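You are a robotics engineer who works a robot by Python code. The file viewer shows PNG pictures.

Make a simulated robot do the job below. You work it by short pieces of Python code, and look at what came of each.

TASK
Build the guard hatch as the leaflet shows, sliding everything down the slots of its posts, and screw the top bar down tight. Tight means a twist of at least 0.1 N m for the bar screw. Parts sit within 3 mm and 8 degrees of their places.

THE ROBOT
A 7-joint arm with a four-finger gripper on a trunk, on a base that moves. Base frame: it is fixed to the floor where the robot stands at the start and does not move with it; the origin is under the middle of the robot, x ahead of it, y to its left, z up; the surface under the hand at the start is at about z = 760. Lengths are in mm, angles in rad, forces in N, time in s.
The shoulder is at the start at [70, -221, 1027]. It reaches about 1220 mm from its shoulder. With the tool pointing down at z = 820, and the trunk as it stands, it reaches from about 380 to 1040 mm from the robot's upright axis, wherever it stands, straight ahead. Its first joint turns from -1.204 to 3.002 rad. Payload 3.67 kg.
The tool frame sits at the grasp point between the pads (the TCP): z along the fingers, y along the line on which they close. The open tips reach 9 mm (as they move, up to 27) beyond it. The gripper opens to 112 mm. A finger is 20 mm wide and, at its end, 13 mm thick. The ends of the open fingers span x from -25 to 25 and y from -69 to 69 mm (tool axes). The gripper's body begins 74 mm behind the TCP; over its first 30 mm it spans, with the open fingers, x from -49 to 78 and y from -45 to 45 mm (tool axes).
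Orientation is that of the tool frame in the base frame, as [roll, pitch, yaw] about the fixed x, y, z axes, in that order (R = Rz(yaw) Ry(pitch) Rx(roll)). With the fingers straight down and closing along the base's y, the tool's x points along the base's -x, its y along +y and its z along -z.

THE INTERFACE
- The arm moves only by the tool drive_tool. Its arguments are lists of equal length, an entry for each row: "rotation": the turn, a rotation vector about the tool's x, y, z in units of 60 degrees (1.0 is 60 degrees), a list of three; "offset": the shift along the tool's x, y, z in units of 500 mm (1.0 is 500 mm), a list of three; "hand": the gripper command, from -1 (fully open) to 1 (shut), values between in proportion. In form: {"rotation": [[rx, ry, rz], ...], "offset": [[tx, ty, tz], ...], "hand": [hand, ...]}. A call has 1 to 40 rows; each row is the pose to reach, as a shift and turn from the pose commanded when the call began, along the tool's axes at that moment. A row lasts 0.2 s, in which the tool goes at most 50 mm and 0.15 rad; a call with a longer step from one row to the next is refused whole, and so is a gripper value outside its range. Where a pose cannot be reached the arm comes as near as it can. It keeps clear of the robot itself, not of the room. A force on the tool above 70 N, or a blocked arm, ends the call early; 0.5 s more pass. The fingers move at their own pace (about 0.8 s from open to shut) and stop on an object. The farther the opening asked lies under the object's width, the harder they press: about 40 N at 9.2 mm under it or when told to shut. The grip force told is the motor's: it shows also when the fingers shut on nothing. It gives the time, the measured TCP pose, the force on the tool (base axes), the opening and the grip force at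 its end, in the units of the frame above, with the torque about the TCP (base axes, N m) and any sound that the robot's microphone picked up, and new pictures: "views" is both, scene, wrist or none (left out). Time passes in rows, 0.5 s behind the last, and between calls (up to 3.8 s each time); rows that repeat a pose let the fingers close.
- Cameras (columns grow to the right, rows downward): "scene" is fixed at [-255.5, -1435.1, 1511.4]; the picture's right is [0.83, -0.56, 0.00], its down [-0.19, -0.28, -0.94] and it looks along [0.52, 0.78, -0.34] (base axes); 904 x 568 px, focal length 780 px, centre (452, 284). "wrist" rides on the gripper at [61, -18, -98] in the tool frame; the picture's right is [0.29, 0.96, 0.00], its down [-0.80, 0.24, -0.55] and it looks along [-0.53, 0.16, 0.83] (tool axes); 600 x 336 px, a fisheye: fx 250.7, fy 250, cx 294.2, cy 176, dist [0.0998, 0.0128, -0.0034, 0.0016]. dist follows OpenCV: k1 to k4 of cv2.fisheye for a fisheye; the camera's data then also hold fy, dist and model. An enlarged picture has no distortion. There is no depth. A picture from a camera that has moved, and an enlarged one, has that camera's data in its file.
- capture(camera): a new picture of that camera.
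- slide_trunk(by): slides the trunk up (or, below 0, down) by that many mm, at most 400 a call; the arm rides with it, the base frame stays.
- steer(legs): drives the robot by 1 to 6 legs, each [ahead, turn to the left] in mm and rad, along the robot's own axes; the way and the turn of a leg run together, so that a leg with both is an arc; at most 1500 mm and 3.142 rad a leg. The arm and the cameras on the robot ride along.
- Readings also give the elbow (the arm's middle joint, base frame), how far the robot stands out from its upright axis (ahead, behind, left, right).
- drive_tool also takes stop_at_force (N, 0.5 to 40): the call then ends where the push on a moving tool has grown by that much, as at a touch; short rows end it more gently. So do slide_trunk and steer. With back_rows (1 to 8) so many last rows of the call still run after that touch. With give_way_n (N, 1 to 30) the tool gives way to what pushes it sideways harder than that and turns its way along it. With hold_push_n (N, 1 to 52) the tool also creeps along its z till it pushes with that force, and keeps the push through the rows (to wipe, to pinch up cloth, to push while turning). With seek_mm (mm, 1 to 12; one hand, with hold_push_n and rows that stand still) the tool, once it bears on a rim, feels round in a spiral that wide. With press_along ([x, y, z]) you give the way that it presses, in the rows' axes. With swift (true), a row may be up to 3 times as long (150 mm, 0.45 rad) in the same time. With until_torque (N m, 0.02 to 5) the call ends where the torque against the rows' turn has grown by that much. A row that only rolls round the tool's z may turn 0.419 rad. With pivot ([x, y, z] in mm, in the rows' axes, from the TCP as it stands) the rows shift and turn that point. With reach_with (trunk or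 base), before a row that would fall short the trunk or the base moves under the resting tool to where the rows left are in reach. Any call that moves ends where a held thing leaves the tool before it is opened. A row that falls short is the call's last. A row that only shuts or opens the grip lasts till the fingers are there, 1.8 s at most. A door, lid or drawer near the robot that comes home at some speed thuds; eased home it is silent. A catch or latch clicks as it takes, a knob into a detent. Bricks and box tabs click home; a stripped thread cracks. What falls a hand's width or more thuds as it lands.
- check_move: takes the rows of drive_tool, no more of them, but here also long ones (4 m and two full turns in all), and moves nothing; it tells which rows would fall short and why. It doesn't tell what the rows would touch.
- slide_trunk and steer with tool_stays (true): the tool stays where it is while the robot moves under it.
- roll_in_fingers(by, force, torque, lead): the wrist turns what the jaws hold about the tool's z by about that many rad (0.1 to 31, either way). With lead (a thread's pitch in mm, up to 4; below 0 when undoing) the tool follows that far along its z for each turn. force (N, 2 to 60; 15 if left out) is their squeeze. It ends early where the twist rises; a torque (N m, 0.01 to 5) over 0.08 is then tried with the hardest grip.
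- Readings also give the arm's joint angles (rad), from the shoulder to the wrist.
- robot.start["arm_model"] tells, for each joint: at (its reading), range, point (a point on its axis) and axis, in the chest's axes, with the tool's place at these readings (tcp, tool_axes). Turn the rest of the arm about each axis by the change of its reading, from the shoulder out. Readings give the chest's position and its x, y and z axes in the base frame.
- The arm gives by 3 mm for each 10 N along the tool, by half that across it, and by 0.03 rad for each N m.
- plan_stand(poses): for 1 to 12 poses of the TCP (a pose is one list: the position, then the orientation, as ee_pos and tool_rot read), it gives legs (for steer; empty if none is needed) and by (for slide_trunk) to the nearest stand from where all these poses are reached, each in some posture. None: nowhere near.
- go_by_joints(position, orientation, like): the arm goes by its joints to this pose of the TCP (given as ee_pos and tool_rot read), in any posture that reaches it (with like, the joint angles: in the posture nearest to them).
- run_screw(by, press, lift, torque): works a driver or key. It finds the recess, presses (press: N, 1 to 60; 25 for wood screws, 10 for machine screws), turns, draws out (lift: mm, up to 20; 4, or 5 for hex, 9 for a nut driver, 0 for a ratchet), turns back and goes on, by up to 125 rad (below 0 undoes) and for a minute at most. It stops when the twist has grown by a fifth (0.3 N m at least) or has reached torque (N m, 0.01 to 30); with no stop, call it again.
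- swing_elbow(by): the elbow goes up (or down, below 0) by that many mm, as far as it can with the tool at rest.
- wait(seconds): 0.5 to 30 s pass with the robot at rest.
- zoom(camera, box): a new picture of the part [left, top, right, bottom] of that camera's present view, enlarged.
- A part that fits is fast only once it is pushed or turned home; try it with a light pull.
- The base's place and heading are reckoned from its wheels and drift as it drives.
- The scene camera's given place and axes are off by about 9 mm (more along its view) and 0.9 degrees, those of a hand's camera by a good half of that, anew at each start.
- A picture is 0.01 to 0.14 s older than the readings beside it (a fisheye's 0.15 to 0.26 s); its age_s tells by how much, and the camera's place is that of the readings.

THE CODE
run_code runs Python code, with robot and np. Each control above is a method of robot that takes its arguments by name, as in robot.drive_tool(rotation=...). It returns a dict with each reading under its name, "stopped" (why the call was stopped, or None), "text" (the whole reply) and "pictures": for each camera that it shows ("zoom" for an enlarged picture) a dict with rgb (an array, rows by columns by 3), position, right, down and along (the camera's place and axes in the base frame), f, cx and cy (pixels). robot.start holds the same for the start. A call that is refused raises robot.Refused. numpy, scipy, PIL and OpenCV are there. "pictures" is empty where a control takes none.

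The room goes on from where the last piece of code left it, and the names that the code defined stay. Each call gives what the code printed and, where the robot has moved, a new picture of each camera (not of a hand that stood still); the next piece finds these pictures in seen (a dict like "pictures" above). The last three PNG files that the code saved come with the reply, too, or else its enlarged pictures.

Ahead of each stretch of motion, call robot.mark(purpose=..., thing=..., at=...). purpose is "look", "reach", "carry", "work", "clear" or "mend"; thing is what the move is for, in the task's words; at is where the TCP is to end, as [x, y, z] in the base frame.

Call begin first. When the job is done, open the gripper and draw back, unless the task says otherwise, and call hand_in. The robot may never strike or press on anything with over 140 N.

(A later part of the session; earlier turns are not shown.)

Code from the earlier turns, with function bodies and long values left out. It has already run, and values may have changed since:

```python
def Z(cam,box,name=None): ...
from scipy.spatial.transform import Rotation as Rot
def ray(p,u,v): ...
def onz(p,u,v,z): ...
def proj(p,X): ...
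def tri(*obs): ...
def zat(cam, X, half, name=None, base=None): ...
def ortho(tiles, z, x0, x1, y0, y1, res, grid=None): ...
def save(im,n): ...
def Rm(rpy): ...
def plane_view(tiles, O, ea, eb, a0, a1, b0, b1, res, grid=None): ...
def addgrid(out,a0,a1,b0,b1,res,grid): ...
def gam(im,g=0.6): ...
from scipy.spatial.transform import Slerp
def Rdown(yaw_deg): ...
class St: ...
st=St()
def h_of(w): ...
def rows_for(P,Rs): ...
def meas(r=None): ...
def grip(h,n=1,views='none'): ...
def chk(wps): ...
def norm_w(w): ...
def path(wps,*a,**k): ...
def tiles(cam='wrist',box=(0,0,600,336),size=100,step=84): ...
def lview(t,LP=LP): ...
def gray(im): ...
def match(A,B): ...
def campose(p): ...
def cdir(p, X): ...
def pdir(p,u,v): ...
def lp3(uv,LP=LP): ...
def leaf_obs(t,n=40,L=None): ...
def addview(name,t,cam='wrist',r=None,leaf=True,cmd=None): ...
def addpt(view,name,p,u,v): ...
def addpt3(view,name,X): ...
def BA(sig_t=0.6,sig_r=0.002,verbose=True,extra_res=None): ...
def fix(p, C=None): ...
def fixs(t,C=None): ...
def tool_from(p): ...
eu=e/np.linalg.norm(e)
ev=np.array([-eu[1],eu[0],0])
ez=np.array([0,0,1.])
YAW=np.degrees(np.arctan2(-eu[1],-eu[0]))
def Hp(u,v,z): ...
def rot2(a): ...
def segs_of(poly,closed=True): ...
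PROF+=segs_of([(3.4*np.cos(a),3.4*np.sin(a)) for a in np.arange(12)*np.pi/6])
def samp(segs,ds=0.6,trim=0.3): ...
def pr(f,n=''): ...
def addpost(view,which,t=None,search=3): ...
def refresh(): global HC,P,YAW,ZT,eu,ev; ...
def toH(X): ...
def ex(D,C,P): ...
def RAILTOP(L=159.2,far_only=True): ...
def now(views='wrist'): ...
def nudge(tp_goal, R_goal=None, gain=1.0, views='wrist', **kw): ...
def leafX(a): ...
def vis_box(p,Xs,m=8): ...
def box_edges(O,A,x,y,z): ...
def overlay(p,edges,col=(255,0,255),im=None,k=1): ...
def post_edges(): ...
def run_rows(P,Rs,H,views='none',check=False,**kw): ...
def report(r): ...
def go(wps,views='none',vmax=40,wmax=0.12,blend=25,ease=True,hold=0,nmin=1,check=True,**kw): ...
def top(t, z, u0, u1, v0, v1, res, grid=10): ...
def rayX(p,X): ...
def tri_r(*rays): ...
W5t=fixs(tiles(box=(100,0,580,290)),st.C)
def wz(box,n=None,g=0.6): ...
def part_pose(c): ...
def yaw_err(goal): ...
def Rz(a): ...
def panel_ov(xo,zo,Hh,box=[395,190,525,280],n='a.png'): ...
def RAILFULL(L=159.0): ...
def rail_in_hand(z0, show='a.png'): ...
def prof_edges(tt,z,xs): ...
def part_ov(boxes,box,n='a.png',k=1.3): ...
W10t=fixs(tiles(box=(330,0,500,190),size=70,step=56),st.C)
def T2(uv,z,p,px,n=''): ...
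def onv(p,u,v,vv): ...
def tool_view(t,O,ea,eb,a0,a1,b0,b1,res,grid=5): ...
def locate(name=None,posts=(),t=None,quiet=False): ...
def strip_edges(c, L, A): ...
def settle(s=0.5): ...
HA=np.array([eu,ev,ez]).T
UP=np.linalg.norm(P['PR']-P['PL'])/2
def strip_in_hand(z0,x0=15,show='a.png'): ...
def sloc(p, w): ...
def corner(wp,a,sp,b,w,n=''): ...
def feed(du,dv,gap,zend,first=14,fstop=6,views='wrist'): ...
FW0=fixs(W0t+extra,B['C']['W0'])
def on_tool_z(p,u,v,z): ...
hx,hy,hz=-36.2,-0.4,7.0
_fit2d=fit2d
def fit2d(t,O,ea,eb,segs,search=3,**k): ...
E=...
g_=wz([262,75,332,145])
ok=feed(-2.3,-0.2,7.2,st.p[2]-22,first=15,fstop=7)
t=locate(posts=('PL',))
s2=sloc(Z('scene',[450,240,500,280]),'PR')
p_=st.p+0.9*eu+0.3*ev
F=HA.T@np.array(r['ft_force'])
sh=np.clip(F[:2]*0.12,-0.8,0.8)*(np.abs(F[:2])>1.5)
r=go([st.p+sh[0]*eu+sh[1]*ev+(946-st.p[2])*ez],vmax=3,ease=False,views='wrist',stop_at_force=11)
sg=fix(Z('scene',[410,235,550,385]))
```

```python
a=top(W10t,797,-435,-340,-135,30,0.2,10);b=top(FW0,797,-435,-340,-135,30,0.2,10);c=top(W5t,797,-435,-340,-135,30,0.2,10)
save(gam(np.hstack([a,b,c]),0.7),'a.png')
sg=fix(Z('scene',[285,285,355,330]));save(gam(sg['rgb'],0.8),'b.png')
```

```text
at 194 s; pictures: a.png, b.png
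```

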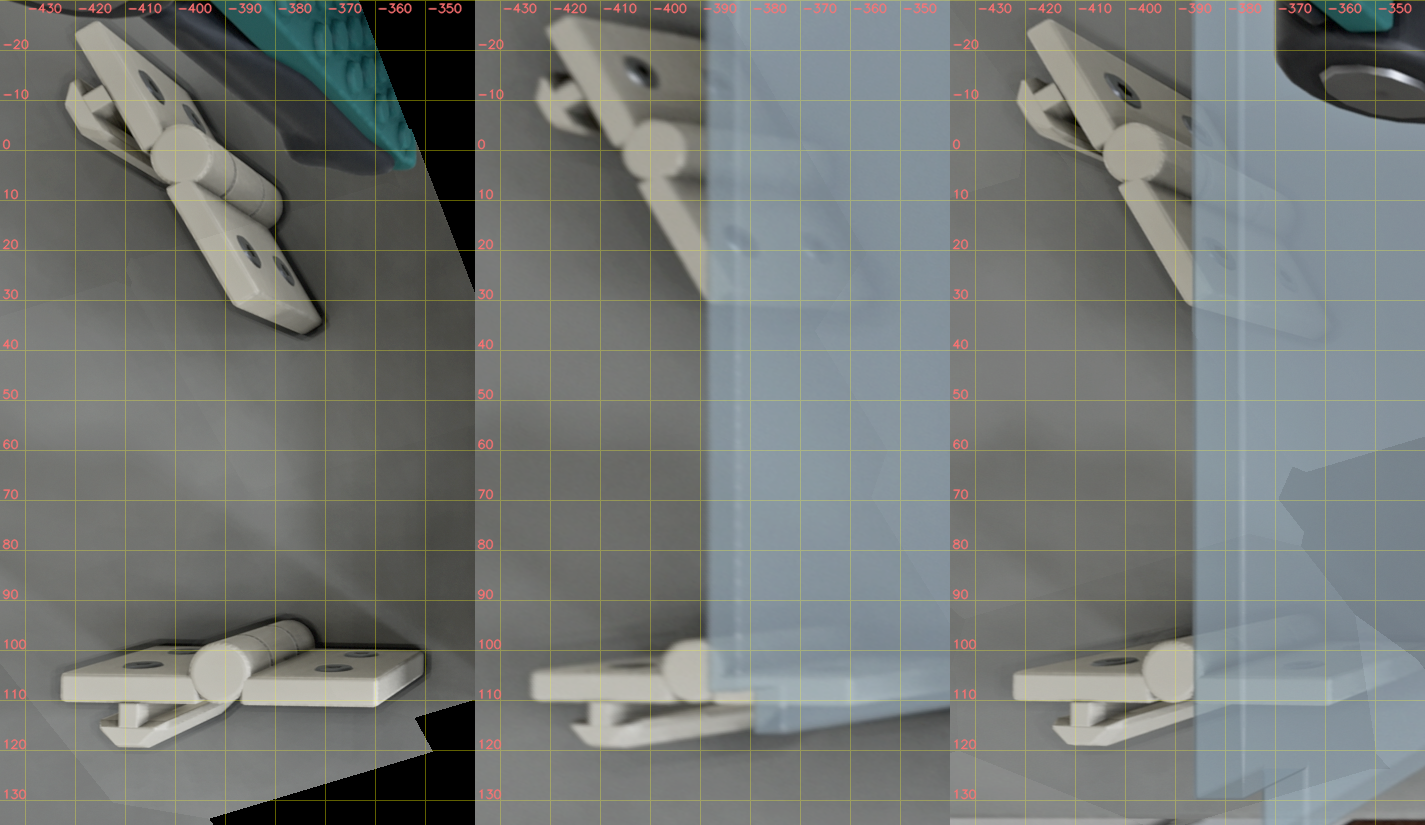

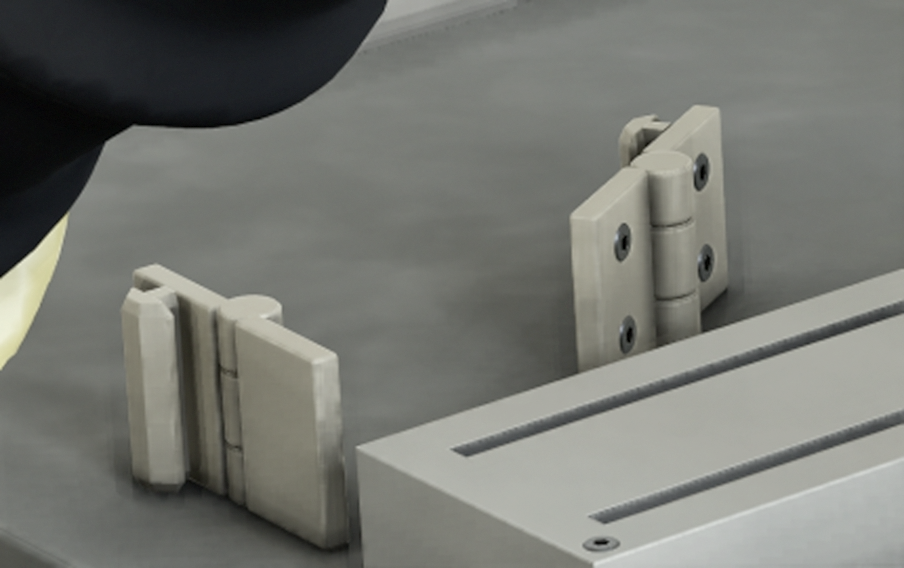

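```python
def Rtilt(d,th):
    d=np.array(d,float)/np.linalg.norm(d);th=np.radians(th)
    x=d*np.cos(th)-ez*np.sin(th);z=-ez*np.cos(th)-d*np.sin(th);return np.array([x,np.cross(z,x),z]).T
dA=0.502*eu-0.865*ev;dA/=np.linalg.norm(dA);oA=Hp(-410.5,12.3,797);RA=Rtilt(dA,13)
TA=oA+56.9*dA;TA[2]=803.7;print(toH(TA))
Rf=Rtilt(-eu,13)
chk([(Hp(93,-65,1010),st.R),(TA+45*ez,RA),(TA,RA),(Hp(-UP-56.9,-18.4,1085),Rf),(Hp(-UP-56.9,-18.4,850),Rf)])
robot.mark(purpose='clear',thing='handle',at=Hp(93,-65,1010).tolist())
grip(h_of(26))
r=go([st.p+38*ez-4*ev],vmax=30)
robot.mark(purpose='reach',thing='lower hinge',at=TA.tolist())
r=go([Hp(70,-90,1015),(Hp(-250,-100,990),Slerp([0,1],Rot.from_matrix([st.R,RA]))(0.7).as_matrix(),h_of(22)),(TA+110*ez,RA),TA+42*ez],vmax=40,hold=2,views='wrist');now()
Fp=fixs(tiles(box=(250,70,350,250),size=70,step=56));tA=np.cross(ez,dA)
save(gam(plane_view(Fp,oA,dA,-tA,-20,80,-25,25,0.08,5),0.7),'a.png')
```

```text
[-381.94  -36.91  803.7 ]
every row is in reach
t=194.5 | pos [ 576.4 -226.6  951.2] H [ 92.7  -51.35] err [-0.81  0.85 -1.11] rot [ 1.   1.6 -2.9] F(uvz) [ 0.6 -0.5  0.4] M(uvz) [ 0.01 -0.02  0.01] w 26.0 g 0.1
   q [2.553, 0.834, 0.712, 2.187, -1.077, -1.225, 0.815] elbow [295.1, -590.0, 1319.0] chest z 1027.8 
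t=195.2 | pos [ 571.4 -228.5  989.6] H [ 93.7  -56.61] err [ 0.18 -0.41 -0.71] rot [ 1.   3.6 -3.9] F(uvz) [-0.2 -0.8  0.6] M(uvz) [-0.02 -0.03 -0.01] w 26.0 g 0.0
   q [2.602, 0.845, 0.738, 2.169, -1.023, -1.285, 0.794] elbow [280.4, -593.5, 1326.9] chest z 1029.9 
t=199.2 | pos [506.7 245.  845.9] H [-383.83  -37.62] err [-1.89 -0.71  0.2 ] rot [-4.6  0.2  0.8] F(uvz) [-0.4  0.4 -0.1] M(uvz) [0.02 0.03 0.03] w 22.0 g 0.2
   q [2.34, -0.073, 1.014, 2.03, -1.201, -0.695, 1.107] elbow [451.7, -152.9, 1372.8] chest z 1030.1 
tool(H) [-382.18  -36.84  845.36] err vs cmd (uvz) [-0.24  0.08 -0.34] rot err uvz mrad [-7.42 -2.59 -0.16]
at 199 s; pictures: scene, wrist, a.png
```

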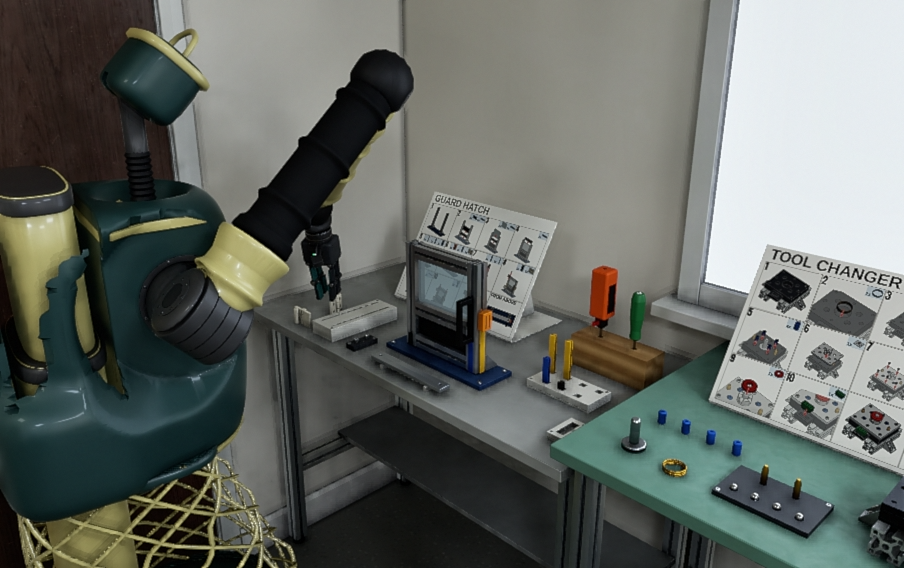

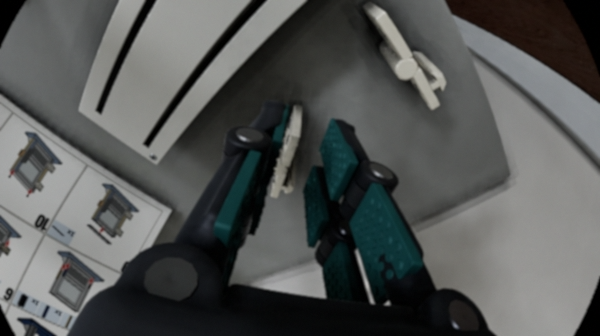

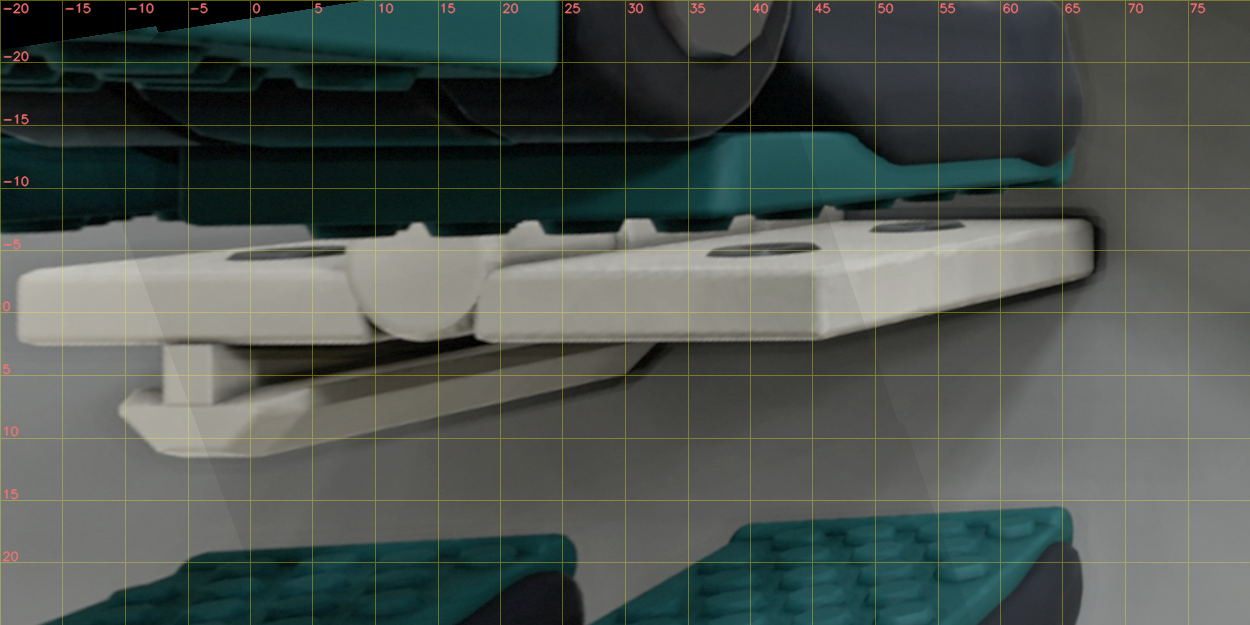

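```python
w10=W10t[0];wn=Fp[0]
def HA_(s,t,z=797): X=oA+s*dA+t*tA;X[2]=z;return X
for nm,a,b,c in (('free end back',Hp(-388.4,-30.8,797),HA_(45.6,-2.1),(570,214)),('slider end front',Hp(-415,25.8,797),HA_(-18.6,3.2),(719,108)),('slider end back',Hp(-420,23,797),HA_(-18.6,-2.5),(697,104))):
    X,e=tri_r(rayX(w10,a),ray(sg,*c));X2,e2=tri_r(rayX(wn,b),ray(sg,*c))
    print(nm,'W10+scene',toH(X),(X-oA)@dA,e,'| now+scene',toH(X2),(X2-oA)@dA,e2)
X,e=tri_r(rayX(w10,Hp(-359.7,-111,797)),ray(sg,313,363));print('B free back',toH(X),e)
X,e=tri_r(rayX(w10,Hp(-422.5,-110,797)),ray(sg,134,272));print('B slider back',toH(X),e)
print('B bottom',toH(onz(sg,328,549,757)))
```

```text
free end back W10+scene [-387.91  -30.69  797.73] 48.5243041601223 [0.3, 0.3] | now+scene [-389.75  -28.49  796.71] 45.69432990283725 [0.47, 0.47]
slider end front W10+scene [-414.42   25.69  797.81] -13.551495098294172 [0.28, 0.28] | now+scene [-417.06   28.86  796.89] -17.61680025354629 [0.94, 0.94]
slider end back W10+scene [-419.05   23.11  798.06] -13.638000649296544 [0.66, 0.66] | now+scene [-422.27   26.8   796.59] -18.450950708370993 [0.56, 0.56]
B free back [-359.61 -110.93  797.28] [0.02, 0.02]
B slider back [-422.19 -109.87  797.47] [0.05, 0.05]
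B bottom [-361.98 -108.73  757.  ]
at 199 s; pictures: none, as the robot has not moved
```

```python
t=locate('W22')
Fp=fixs(tiles(box=(250,70,350,250),size=70,step=56),st.C);oA[2]=797.8
save(gam(plane_view(Fp,oA,dA,-tA,-20,80,-12,16,0.08,5),0.7),'a.png')
Hb=fixs([Z('wrist',[355,0,455,100]),Z('wrist',[385,35,465,115])],st.C)
save(gam(top(Hb,797.8,-430,-350,-125,-90,0.08,5),0.7),'b.png')
```

```text
leaflet matches 298 rms px [0.37 0.45]
vision tool(H) [-382.06  -37.64  843.44] | camdata [-382.18  -36.84  845.36] | ee [-383.83  -37.62  845.9 ] | cmd [-381.94  -36.91  845.7 ] | rot vs cmd [-6.19 -3.62  0.07] rot corr [ 1.23 -1.03  0.23] rms 0.35
at 199 s; pictures: a.png, b.png
```

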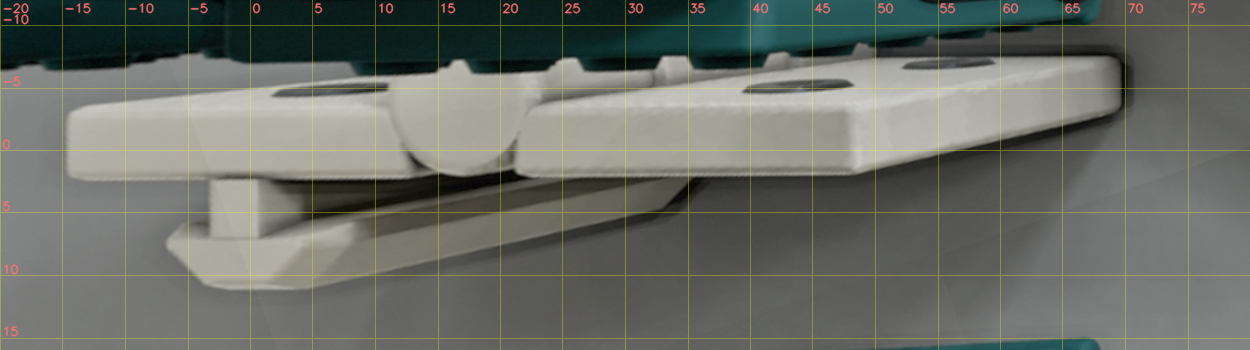

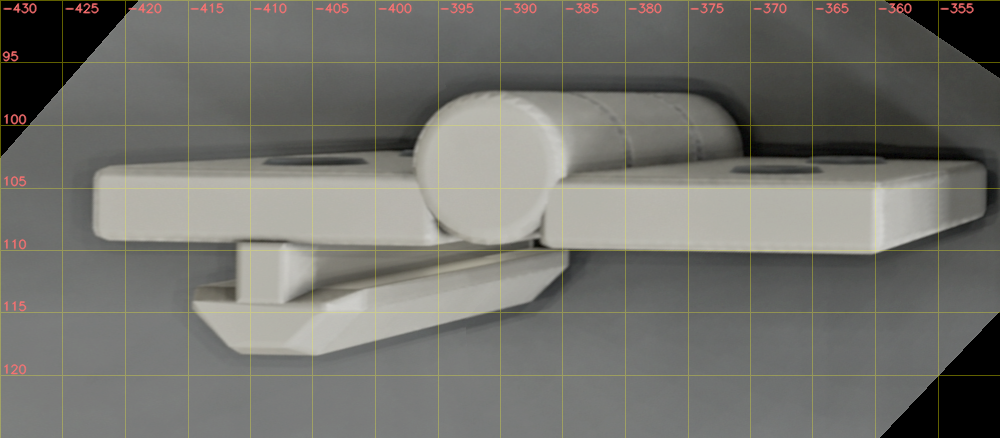

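```python
oA=oA-1.1*dA+0.6*tA
r=go([st.p+0.7*tA-1.5*dA-39*ez],vmax=14,hold=2,views='wrist')
t=locate();T1=(st.tp.copy(),st.tR.copy())
zz=fixs([Z('wrist',[250,160,320,230]),Z('wrist',[262,110,332,180])],st.C);a=plane_view(zz,oA,dA,-tA,-20,60,-10,14,0.07,5)
r=grip(1.0,2,views='wrist')
t=locate();T2_=(st.tp.copy(),st.tR.copy())
zz=fixs([Z('wrist',[250,160,320,230]),Z('wrist',[262,110,332,180])],st.C);b=plane_view(zz,oA,dA,-tA,-20,60,-10,14,0.07,5)
save(gam(np.vstack([a,b]),0.6),'a.png')
for T in (T1,T2_): print('hinge origin in tool',T[1].T@(oA-T[0]),'down in tool',T[1].T@-ez)
```

```text
t=200.6 | pos [509.5 244.4 805. ] H [-382.75  -34.97] err [-0.66  0.3  -1.7 ] rot [-4.6  0.2  0.8] F(uvz) [-0.  -0.4 -0.3] M(uvz) [ 0.02 -0.02 -0.04] w 22.0 g 0.0
   q [2.314, -0.119, 0.962, 2.026, -1.262, -0.634, 1.159] elbow [466.4, -129.7, 1359.9] chest z 1028.5 
leaflet matches 144 rms px [0.43 0.45]
vision tool(H) [-381.89  -35.86  804.4 ] | camdata [-382.21  -34.57  805.31] | ee [-382.75  -34.97  805.  ] | cmd [-382.09  -35.26  806.7 ] | rot vs cmd [-5.21 -3.55 -0.9 ] rot corr [-0.11 -1.19 -0.14] rms 0.35
t=201.6 | pos [509.6 244.3 804.8] H [-382.63  -34.89] err [-0.54  0.38 -1.9 ] rot [-0.4  4.9  0.2] F(uvz) [-0.  -0.2 -0.3] M(uvz) [-0.   -0.02  0.02] w 5.8 g 38.8
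   q [2.318, -0.12, 0.958, 2.032, -1.272, -0.623, 1.169] elbow [455.6, -128.2, 1360.2] chest z 1028.5 
leaflet matches 156 rms px [0.41 0.41]
vision tool(H) [-381.9   -35.95  804.93] | camdata [-382.2   -35.02  804.49] | ee [-382.63  -34.89  804.8 ] | cmd [-382.09  -35.26  806.7 ] | rot vs cmd [-1.33  4.01 -0.25] rot corr [-0.98 -0.48 -1.35] rms 0.38
hinge origin in tool [-54.29   0.03  18.94] down in tool [0.22 0.   0.98]
hinge origin in tool [-54.1   -0.1   19.86] down in tool [ 0.23 -0.    0.97]
at 202 s; pictures: scene, wrist, a.png
```

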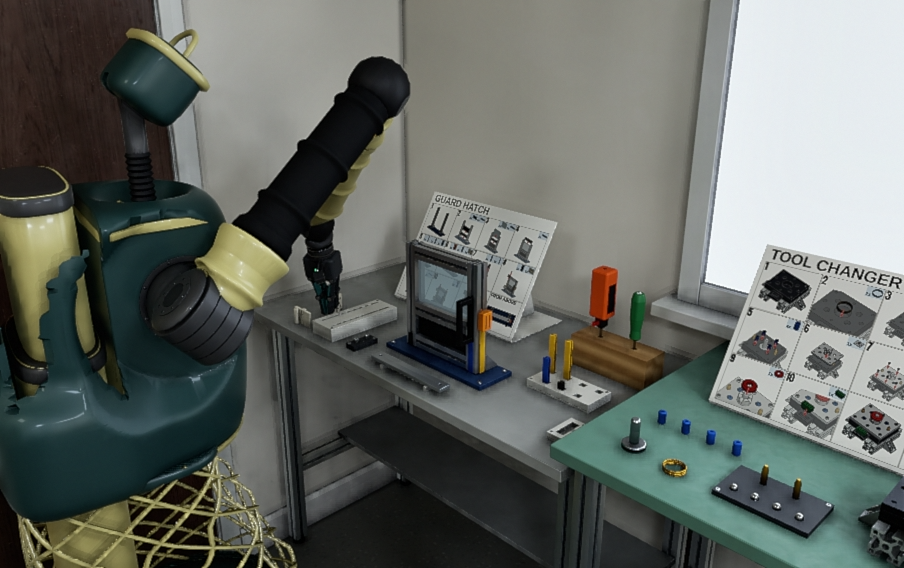

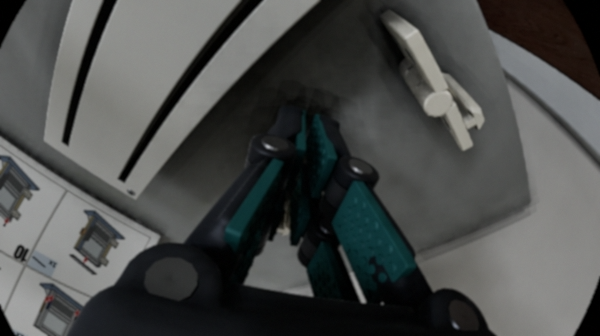

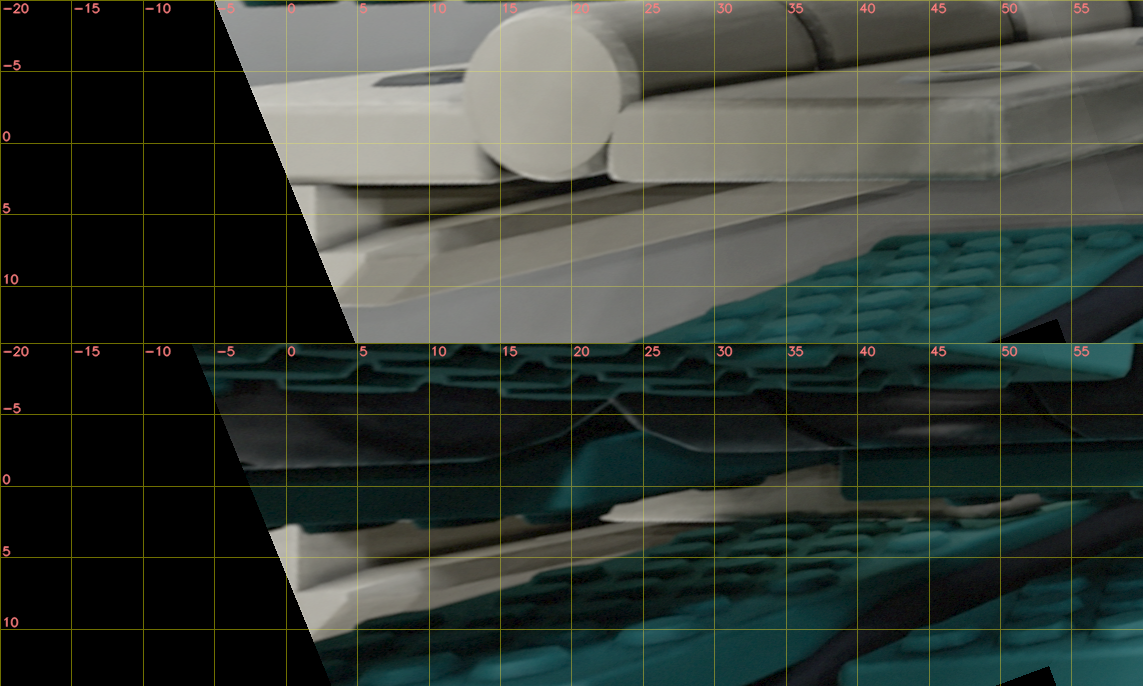

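```python
ho=np.array([-54.7,-0.35,19.7]);hd=T2_[1].T@-ez
HAx=np.array([np.cross([0,1,0],hd),[0,1,0],hd]).T   # hinge axes in tool: s, y, down
Rf=Rtilt(-eu,13.2)
goal=lambda ztop: Hp(-UP,-18.6,ztop)-Rf@ho
print(toH(goal(ZT+48)),toH(goal(844)))
robot.mark(purpose='carry',thing='lower hinge',at=goal(844).tolist())
sl=Slerp([0,1],Rot.from_matrix([st.R,Rf]));c=toH(st.p)
r=go([st.p+60*ez,(Hp(-350,-40,1000),sl(0.35).as_matrix()),(Hp(-220,-25,1100),sl(0.92).as_matrix()),(goal(ZT+75)-0.5*eu-0.5*ev,Rf),goal(ZT+50)-0.5*eu-0.5*ev],vmax=36,hold=2,views='wrist')
t=locate('W23')
def hinge_edges():
    A=st.tR@HAx;O=st.tp+st.tR@ho
    return box_edges(O,A,(-13.5,49.7),(-2.8,2.8),(0,40.5))+box_edges(O,A,(-6.7,6.7),(6.8,12.1),(3,37.5))
print('slider bottom, back face',part_pose(ho+HAx@[0,2.8,40.5])-[-UP,0,ZT],'down',HA.T@st.tR@hd*1000,'s axis',HA.T@st.tR@HAx[:,0]*1000)
s2=sloc(Z('scene',[380,212,440,257]),'PL');save(overlay(s2,hinge_edges(),im=gam(s2['rgb'],0.8)),'a.png')
g_=wz([250,170,320,240],'b.png')
```

```text
[-152.46  -18.25 1069.56] [-152.46  -18.25  850.69]
t=206.6 | pos [ 565.8   22.5 1070. ] H [-154.42  -18.28] err [-1.46  0.47 -1.56] rot [3.5 3.4 2.5] F(uvz) [ 0.2  0.1 -0.7] M(uvz) [-0.04  0.03 -0.01] w 5.8 g 38.5
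   q [2.798, 0.091, 0.724, 1.948, -0.538, -1.168, 2.347] elbow [273.1, -246.0, 1508.8] chest z 1028.5 
leaflet matches 1602 rms px [0.35 0.38]
vision tool(H) [-154.06  -17.06 1068.28] | camdata [-153.14  -16.21 1068.91] | ee [-154.42  -18.28 1070.  ] | cmd [-152.96  -18.75 1071.56] | rot vs cmd [2.2  1.68 4.8 ] rot corr [ 1.43 -1.33  0.44] rms 0.28
slider bottom, back face [ -1.58 -14.4    6.14] down [    0.97    -1.93 -1000.  ] s axis [-999.98   -4.8    -0.96]
at 207 s; pictures: scene, wrist, a.png, b.png
```

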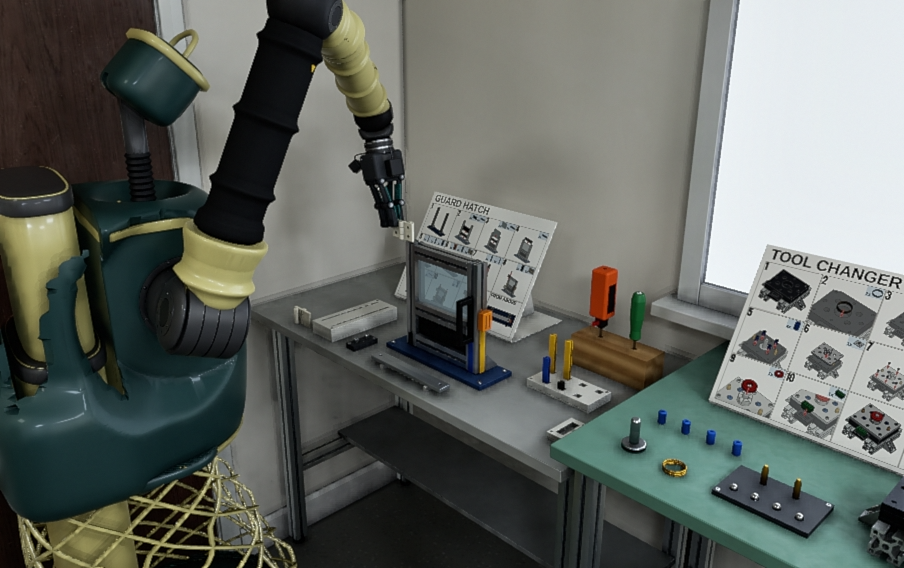

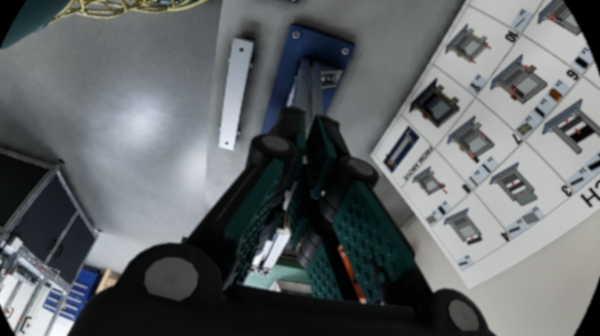

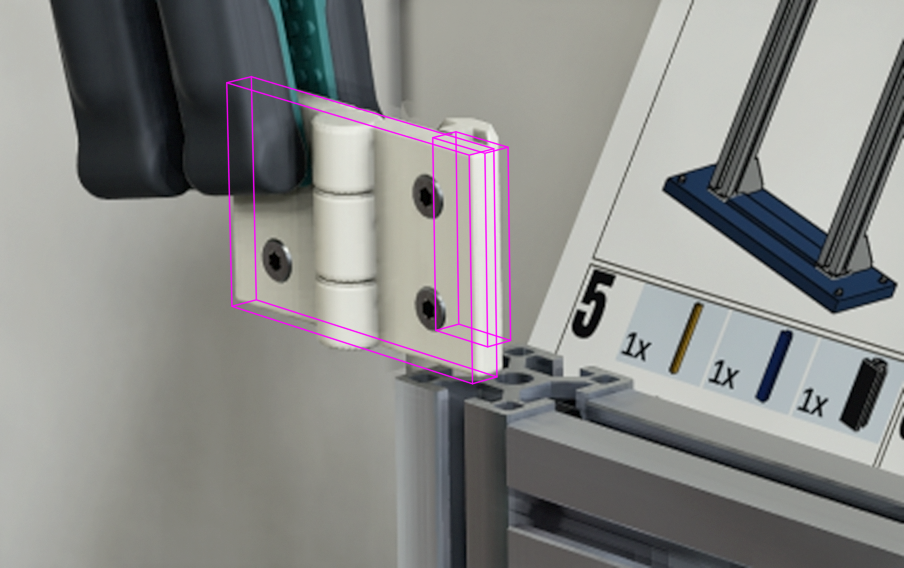

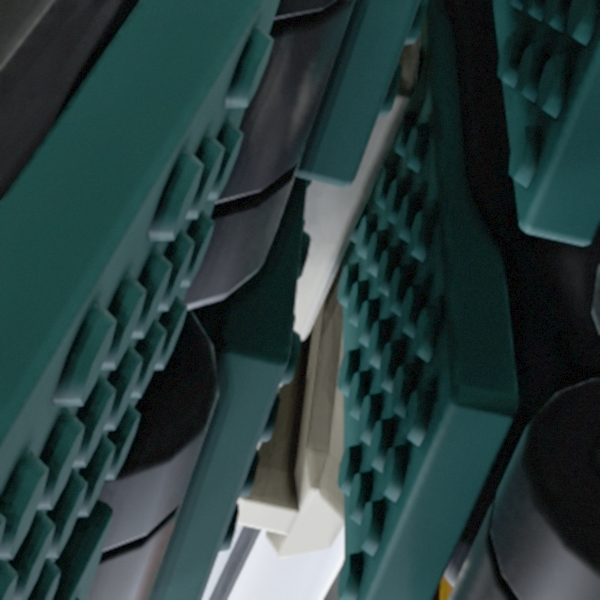

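```python
ok=feed(1.1,-1.4,7,st.p[2]-22,first=15,fstop=7);print(ok)
t=locate();print('slider bottom, back face',part_pose(ho+HAx@[0,2.8,40.5])-[-UP,0,ZT],'down',HA.T@st.tR@hd*1000)
s2=sloc(Z('scene',[380,217,440,262]),'PL');save(overlay(s2,hinge_edges(),im=gam(s2['rgb'],0.8)),'a.png')
```

```text
t=208.8 | pos [ 564.9   20.4 1047.8] H [-152.51  -19.54] err [-0.65  0.61 -1.76] rot [1.5 5.4 4. ] F(uvz) [ 0.2  0.8 -0.8] M(uvz) [0.04 0.03 0.07] w 5.8 g 38.9
   q [2.784, 0.084, 0.716, 1.974, -0.552, -1.127, 2.363] elbow [278.1, -241.6, 1507.3] chest z 1028.4 
True
leaflet matches 1567 rms px [0.32 0.39]
vision tool(H) [-153.23  -19.24 1048.37] | camdata [-153.28  -18.79 1047.14] | ee [-152.51  -19.54 1047.8 ] | cmd [-151.86  -20.15 1049.56] | rot vs cmd [3.75 1.93 4.87] rot corr [ 1.7  -2.22  1.19] rms 0.25
slider bottom, back face [ -0.77 -16.5  -13.79] down [    0.71    -0.38 -1000.  ]
at 209 s; pictures: scene, wrist, a.png
```

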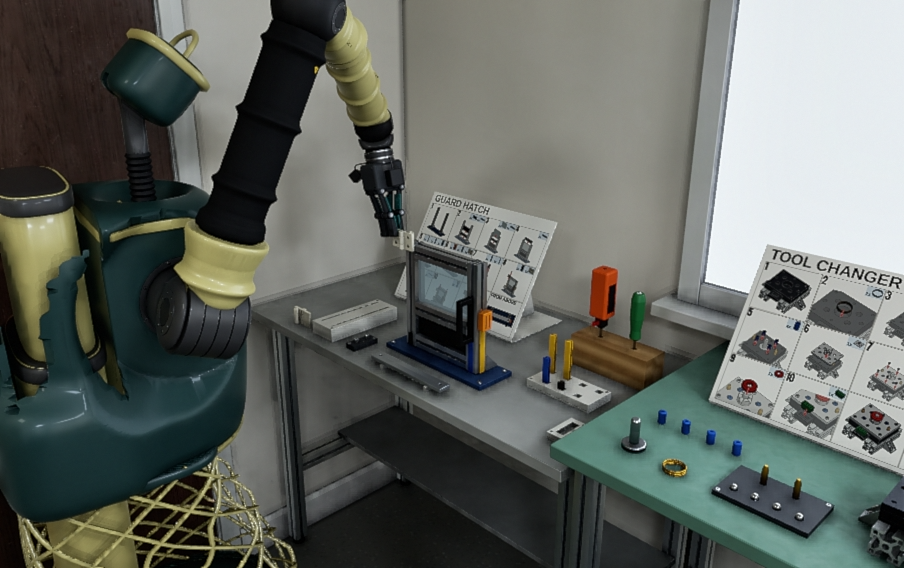

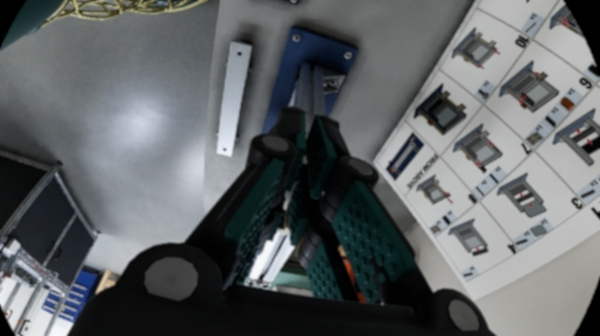

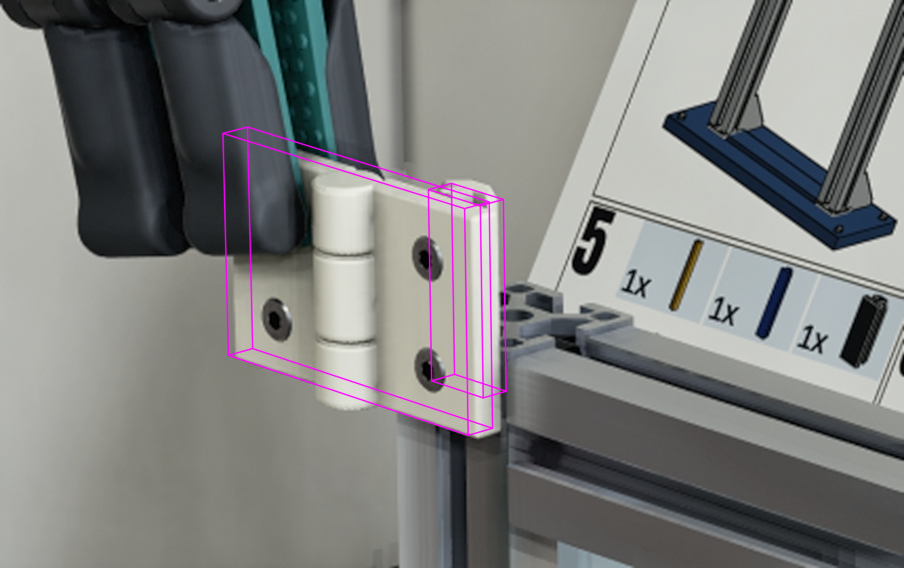

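```python
p_=st.p+0.2*eu+0.4*ev
r=go([p_-8*ez,p_+(872-p_[2])*ez],vmax=18,blend=1,stop_at_force=16)
if r['stopped'] is None:
    F=HA.T@np.array(r['ft_force']);sh=np.clip(F[:2]*0.12,-0.8,0.8)*(np.abs(F[:2])>1.5)
    r=go([st.p+sh[0]*eu+sh[1]*ev+(845-st.p[2])*ez],vmax=3,ease=False,views='wrist',stop_at_force=9)
sg=fix(Z('scene',[330,235,490,375]));save(gam(sg['rgb'],0.7),'b.png')
```

```text
t=216.3 | pos [565.8  21.9 871.5] H [-153.83  -18.39] err [-2.17  1.36 -0.5 ] rot [0.6 0.4 1.8] F(uvz) [ 0.8  1.9 -1.1] M(uvz) [0.01 0.02 0.12] w 5.8 g 39.0
   q [2.609, -0.073, 0.607, 2.082, -0.665, -0.789, 2.498] elbow [359.4, -164.4, 1457.3] chest z 1028.3 
t=218.9 | pos [565.6  20.8 850.9] H [-152.78  -18.78] err [-1.12  0.8   0.01] rot [ 1.6 -2.6  2. ] F(uvz) [0.6 0.5 2.7] M(uvz) [ 0.06 -0.13  0.04] w 5.8 g 38.9
   q [2.585, -0.094, 0.593, 2.086, -0.679, -0.754, 2.515] elbow [369.4, -152.6, 1447.2] chest z 1027.8 ["stopped in row 10: the force on the tool changed by as much as was asked; the commanded pose now lies on the row's line, as far along as the tool got"]
at 219 s; pictures: scene, wrist, b.png
```

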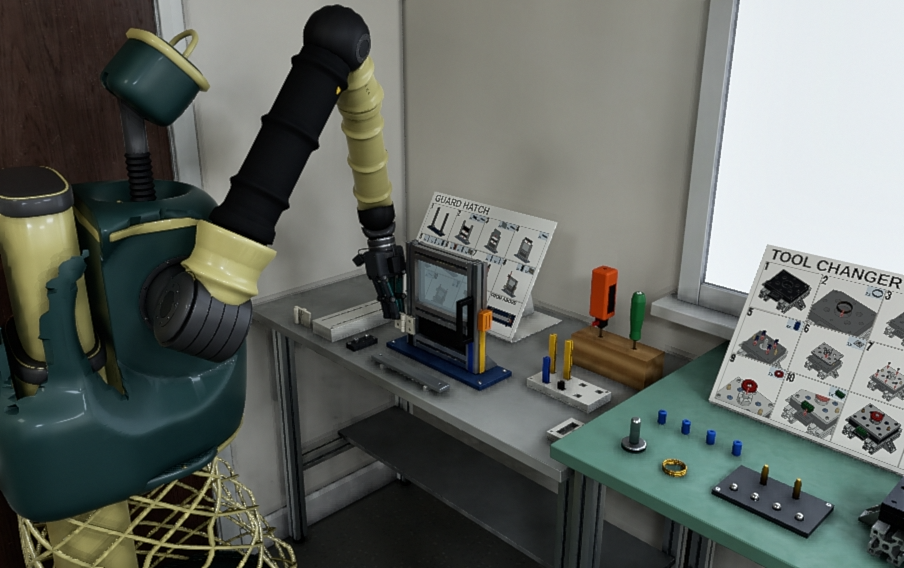

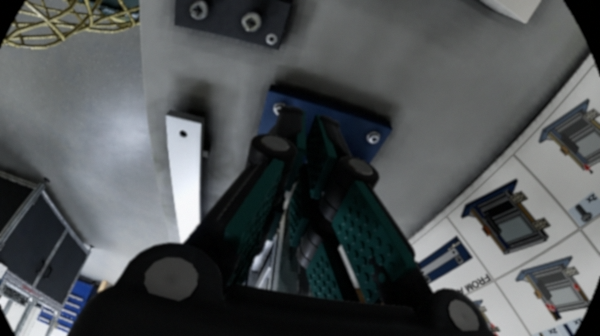

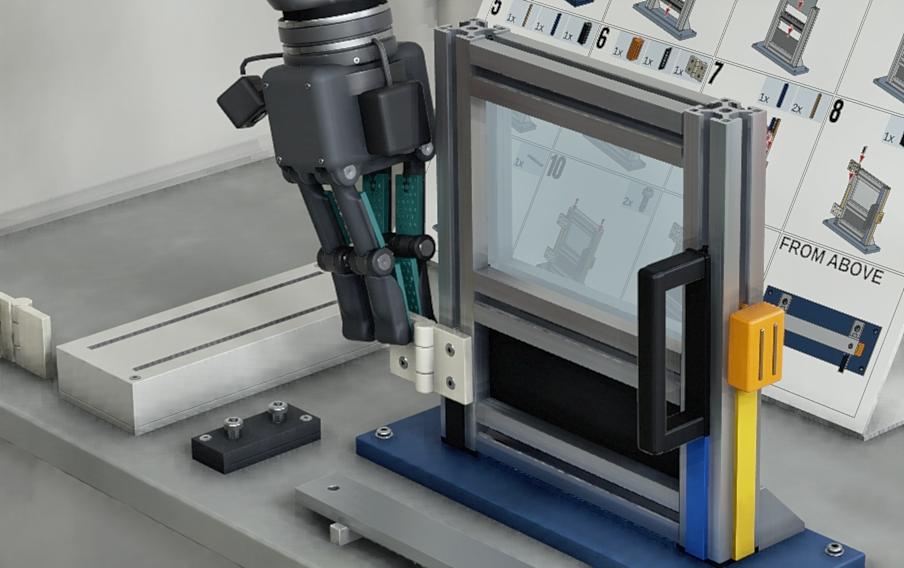

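```python
t=locate();W24t=fixs(tiles(box=(160,0,310,150),size=60,step=48),st.C)
robot.mark(purpose='clear',thing='lower hinge',at=(st.p+45*ez-12*eu).tolist())
grip(h_of(22))
r=go([st.p+45*ez-12*eu],vmax=30)
robot.mark(purpose='reach',thing='blue strip',at=Hp(254.6,57.8,843).tolist())
r=go([Hp(-175,-20,1000),(Hp(-140,-10,1095),Rtilt(-eu,6),h_of(26)),(Hp(180,40,1080),Rdown(YAW)),Hp(254.6,57,990),Hp(254.6,57,885),Hp(254.6,57,845)],vmax=40)
r=grip(1.0,2,views='wrist');now()
z0=st.tp[2]-833;print('expected',st.tR.T@(Hp(239.6,57.7,833)-st.tp))
z_=fix(Z('wrist',[278,112,330,164]));save(gam(tool_view([z_],(0,0,z0),(1,0,0),(0,1,0),0,34,-10,10,0.04,2),0.45),'c.png')
```

```text
leaflet matches 552 rms px [0.37 0.38]
vision tool(H) [-152.73  -18.7   850.25] | camdata [-151.73  -18.88  849.67] | ee [-152.78  -18.78  850.9 ] | cmd [-151.66  -19.57  850.89] | rot vs cmd [2.61 0.81 1.37] rot corr [1.19 0.82 0.57] rms 0.27
t=219.6 | pos [564.   20.3 851.6] H [-152.57  -20.44] err [-0.91 -0.87  0.71] rot [-0.6 -2.6  1.5] F(uvz) [-0.1  0.5  0.9] M(uvz) [-0.03  0.01 -0.01] w 21.8 g 0.1
   q [2.587, -0.096, 0.592, 2.087, -0.681, -0.752, 2.515] elbow [368.8, -152.0, 1451.0] chest z 1027.8 
t=220.8 | pos [563.2  31.5 894.7] H [-163.74  -19.27] err [-0.08  0.3  -1.19] rot [ 1.6 -2.6  2. ] F(uvz) [-0.   1.   0.6] M(uvz) [-0.04  0.01  0.  ] w 21.8 g 0.0
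   q [2.634, -0.063, 0.639, 2.063, -0.639, -0.84, 2.487] elbow [350.5, -166.5, 1470.0] chest z 1028.2 
t=225.7 | pos [ 711.  -364.3  845. ] H [251.79  57.13] err [-2.81  0.13  0.  ] rot [-3.6  1.   3.7] F(uvz) [-0.3 -0.1 -0.1] M(uvz) [ 0.02  0.05 -0.02] w 25.4 g 0.0
   q [2.478, 0.674, 0.307, 1.854, -0.946, -0.939, 1.909] elbow [352.5, -536.8, 1334.9] chest z 1027.6 
t=226.4 | pos [ 711.1 -363.9  844.9] H [251.41  57.3 ] err [-3.19  0.3  -0.1 ] rot [-3.6 -0.   3.7] F(uvz) [ 0.3 -0.4 -0. ] M(uvz) [ 0.01 -0.04 -0.01] w 12.9 g 39.4
   q [2.48, 0.672, 0.307, 1.854, -0.946, -0.939, 1.911] elbow [352.5, -536.8, 1334.9] chest z 1027.5 
tool(H) [253.61  59.75 844.8 ] err vs cmd (uvz) [-0.99  2.75 -0.2 ] rot err uvz mrad [-4.23  1.58  4.33]
expected [14.   -1.93 11.83]
at 226 s; pictures: scene, wrist, c.png
```

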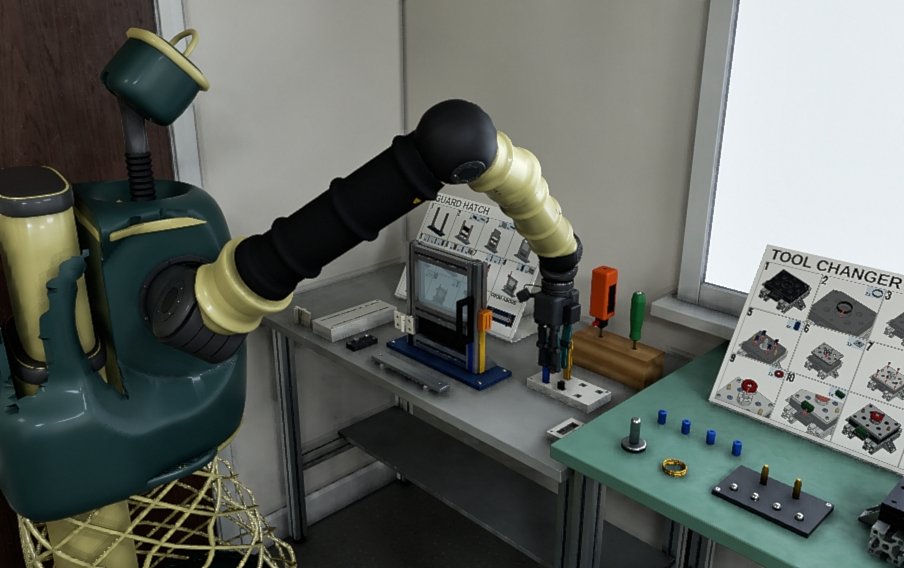

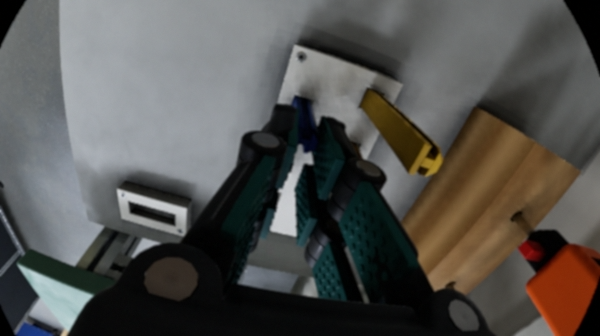

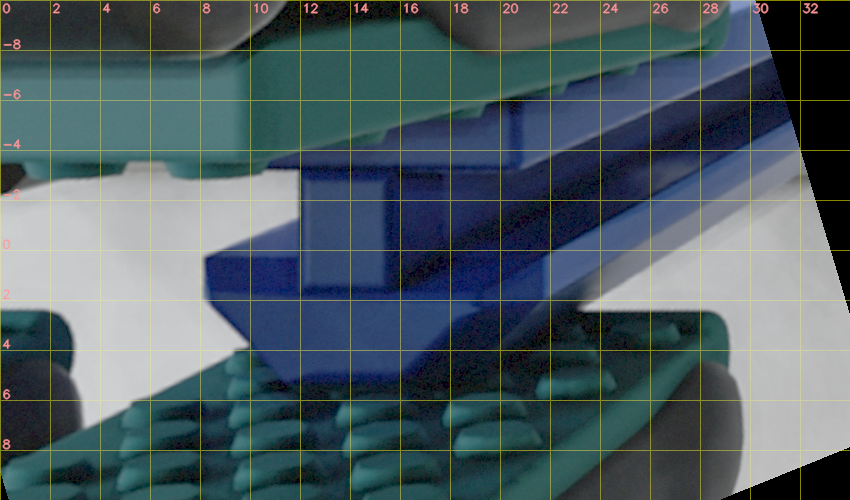

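```python
robot.mark(purpose='carry',thing='blue strip',at=Hp(UP+13.8,-12.7,1045).tolist())
r=go([st.p+24*ez],vmax=10,stop_at_force=12)
assert r['stopped'] is None
c=toH(st.p)
r=go([Hp(c[0],c[1],970),Hp(195,25,1105),Hp(UP+15,-13.5,1130),Hp(108.4,-13.7,1122),Hp(108.4,-13.7,1103.5)],vmax=34,views='wrist',hold=2)
t=locate('W25',posts=('PR',))
g_=wz([275,80,335,140],'a.png')
sg=fix(Z('scene',[450,240,500,272]));save(gam(sg['rgb'],0.7),'b.png')
```

```text
t=227.8 | pos [ 712.4 -365.8  868.7] H [253.51  58.25] err [-1.09  1.25 -0.3 ] rot [-3.6  1.   3.7] F(uvz) [-0.5 -0.4  0.1] M(uvz) [-0.01 -0.02  0.04] w 12.9 g 39.4
   q [2.513, 0.672, 0.307, 1.85, -0.922, -0.97, 1.894] elbow [340.6, -535.8, 1346.3] chest z 1027.5 
t=231.0 | pos [ 617.2 -233.1 1102.4] H [106.22 -12.31] err [-2.18  1.39 -1.1 ] rot [-3.6  1.   3.7] F(uvz) [-0.1 -0.2 -0.4] M(uvz) [ 0.02 -0.    0.  ] w 12.9 g 39.7
   q [2.854, 0.571, 0.476, 1.951, -0.668, -1.255, 2.019] elbow [229.9, -489.2, 1446.3] chest z 1028.9 
leaflet matches 721 rms px [0.43 0.48]
PR d [1.   0.36] ang 0.04 s 1.0020 q 0.60 [ 627.13 -220.66 1014.84]
vision tool(H) [ 107.9   -12.07 1101.62] | camdata [ 108.71  -12.71 1102.11] | ee [ 106.22  -12.31 1102.4 ] | cmd [ 108.4  -13.7 1103.5] | rot vs cmd [-3.8   2.94  3.68] rot corr [-2.29  0.67 -0.64] rms 0.28
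at 231 s; pictures: scene, wrist, a.png, b.png
```

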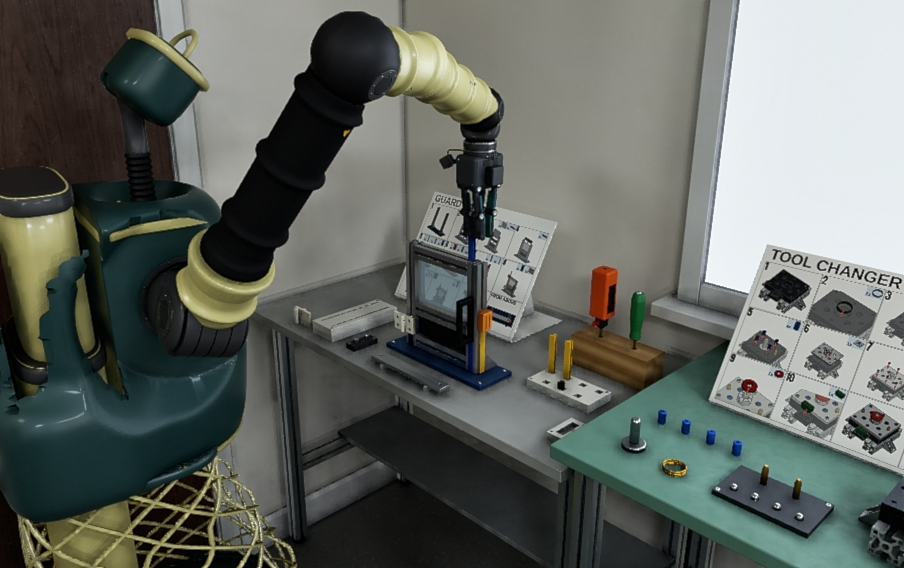

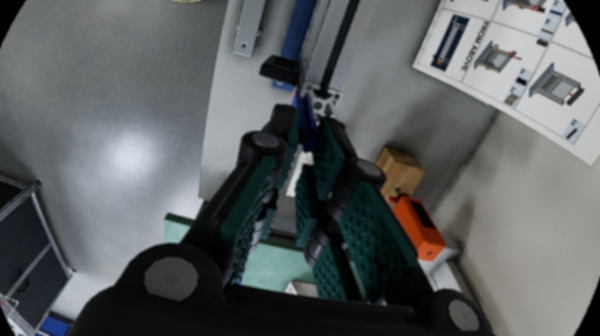

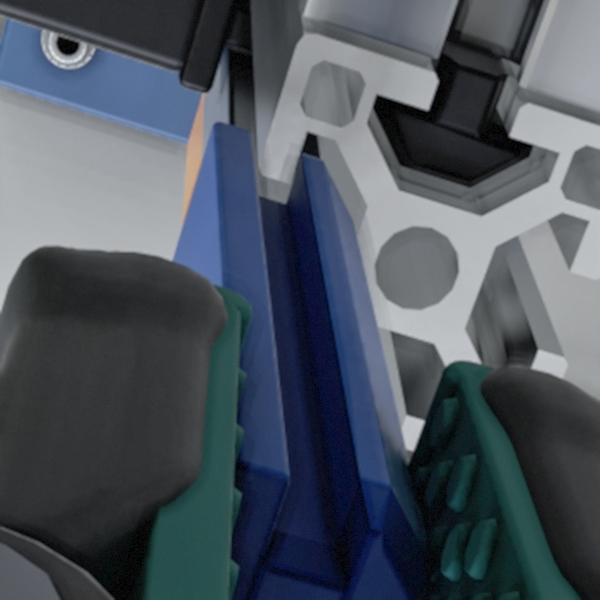

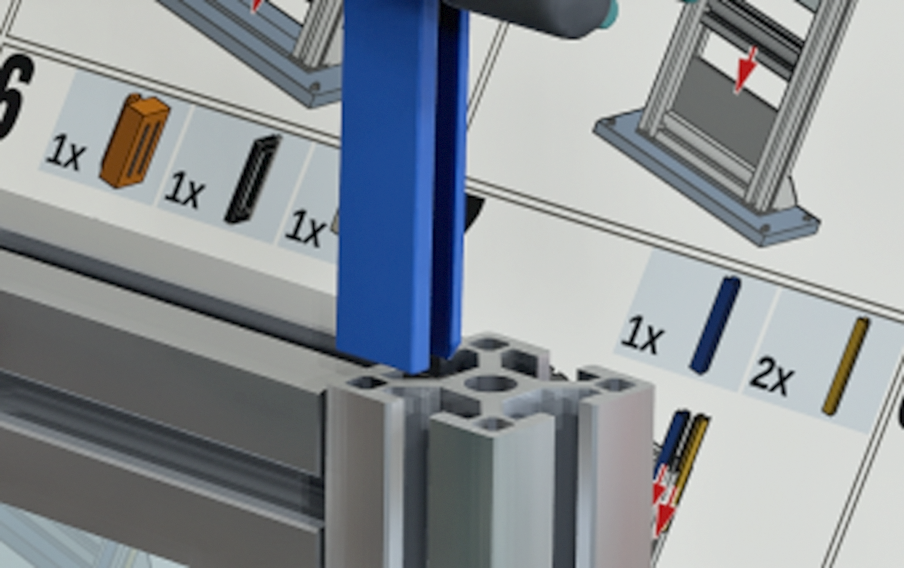

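```python
c=corner(g_,(216,123),sg,(336,349),'PR','cap outer left (want -6.7,-18.8)')
du,dv=-6.7-c[0],-18.8-c[1];print(du,dv)
assert abs(du)<3 and abs(dv)<3
zend=st.p[2]-(st.tp[2]-ZT-27-2.5)
ok=feed(du*0.85,dv*0.85,c[2],zend);print(ok)
sg=fix(Z('scene',[440,240,530,300]));save(gam(sg['rgb'],0.6),'b.png')
```

```text
cap outer left (want -6.7,-18.8) rel. post [ -7.88 -19.68   7.19] [0.06, 0.06] in tool [20.86 -7.23 79.65]
1.1775581256051337 0.8841579342430208
t=233.1 | pos [ 616.4 -235.  1081.7] H [107.96 -13.43] err [-1.44 -0.48 -0.61] rot [-3.6  3.   3.7] F(uvz) [-1.2  0.7  0.7] M(uvz) [ 0.03  0.02 -0.03] w 12.4 g 39.5
   q [2.84, 0.571, 0.457, 1.972, -0.682, -1.215, 2.021] elbow [232.6, -489.5, 1445.3] chest z 1028.8 
t=234.4 | pos [ 617.4 -235.3 1046.1] H [108.43 -12.5 ] err [-0.97  0.45 -0.15] rot [-1.6  3.   3.7] F(uvz) [-1.3 -0.5  0.7] M(uvz) [0.01 0.04 0.  ] w 12.4 g 39.2
   q [2.808, 0.574, 0.443, 2.012, -0.721, -1.152, 2.047] elbow [245.1, -491.1, 1439.5] chest z 1029.4 
True
at 234 s; pictures: scene, wrist, b.png
```

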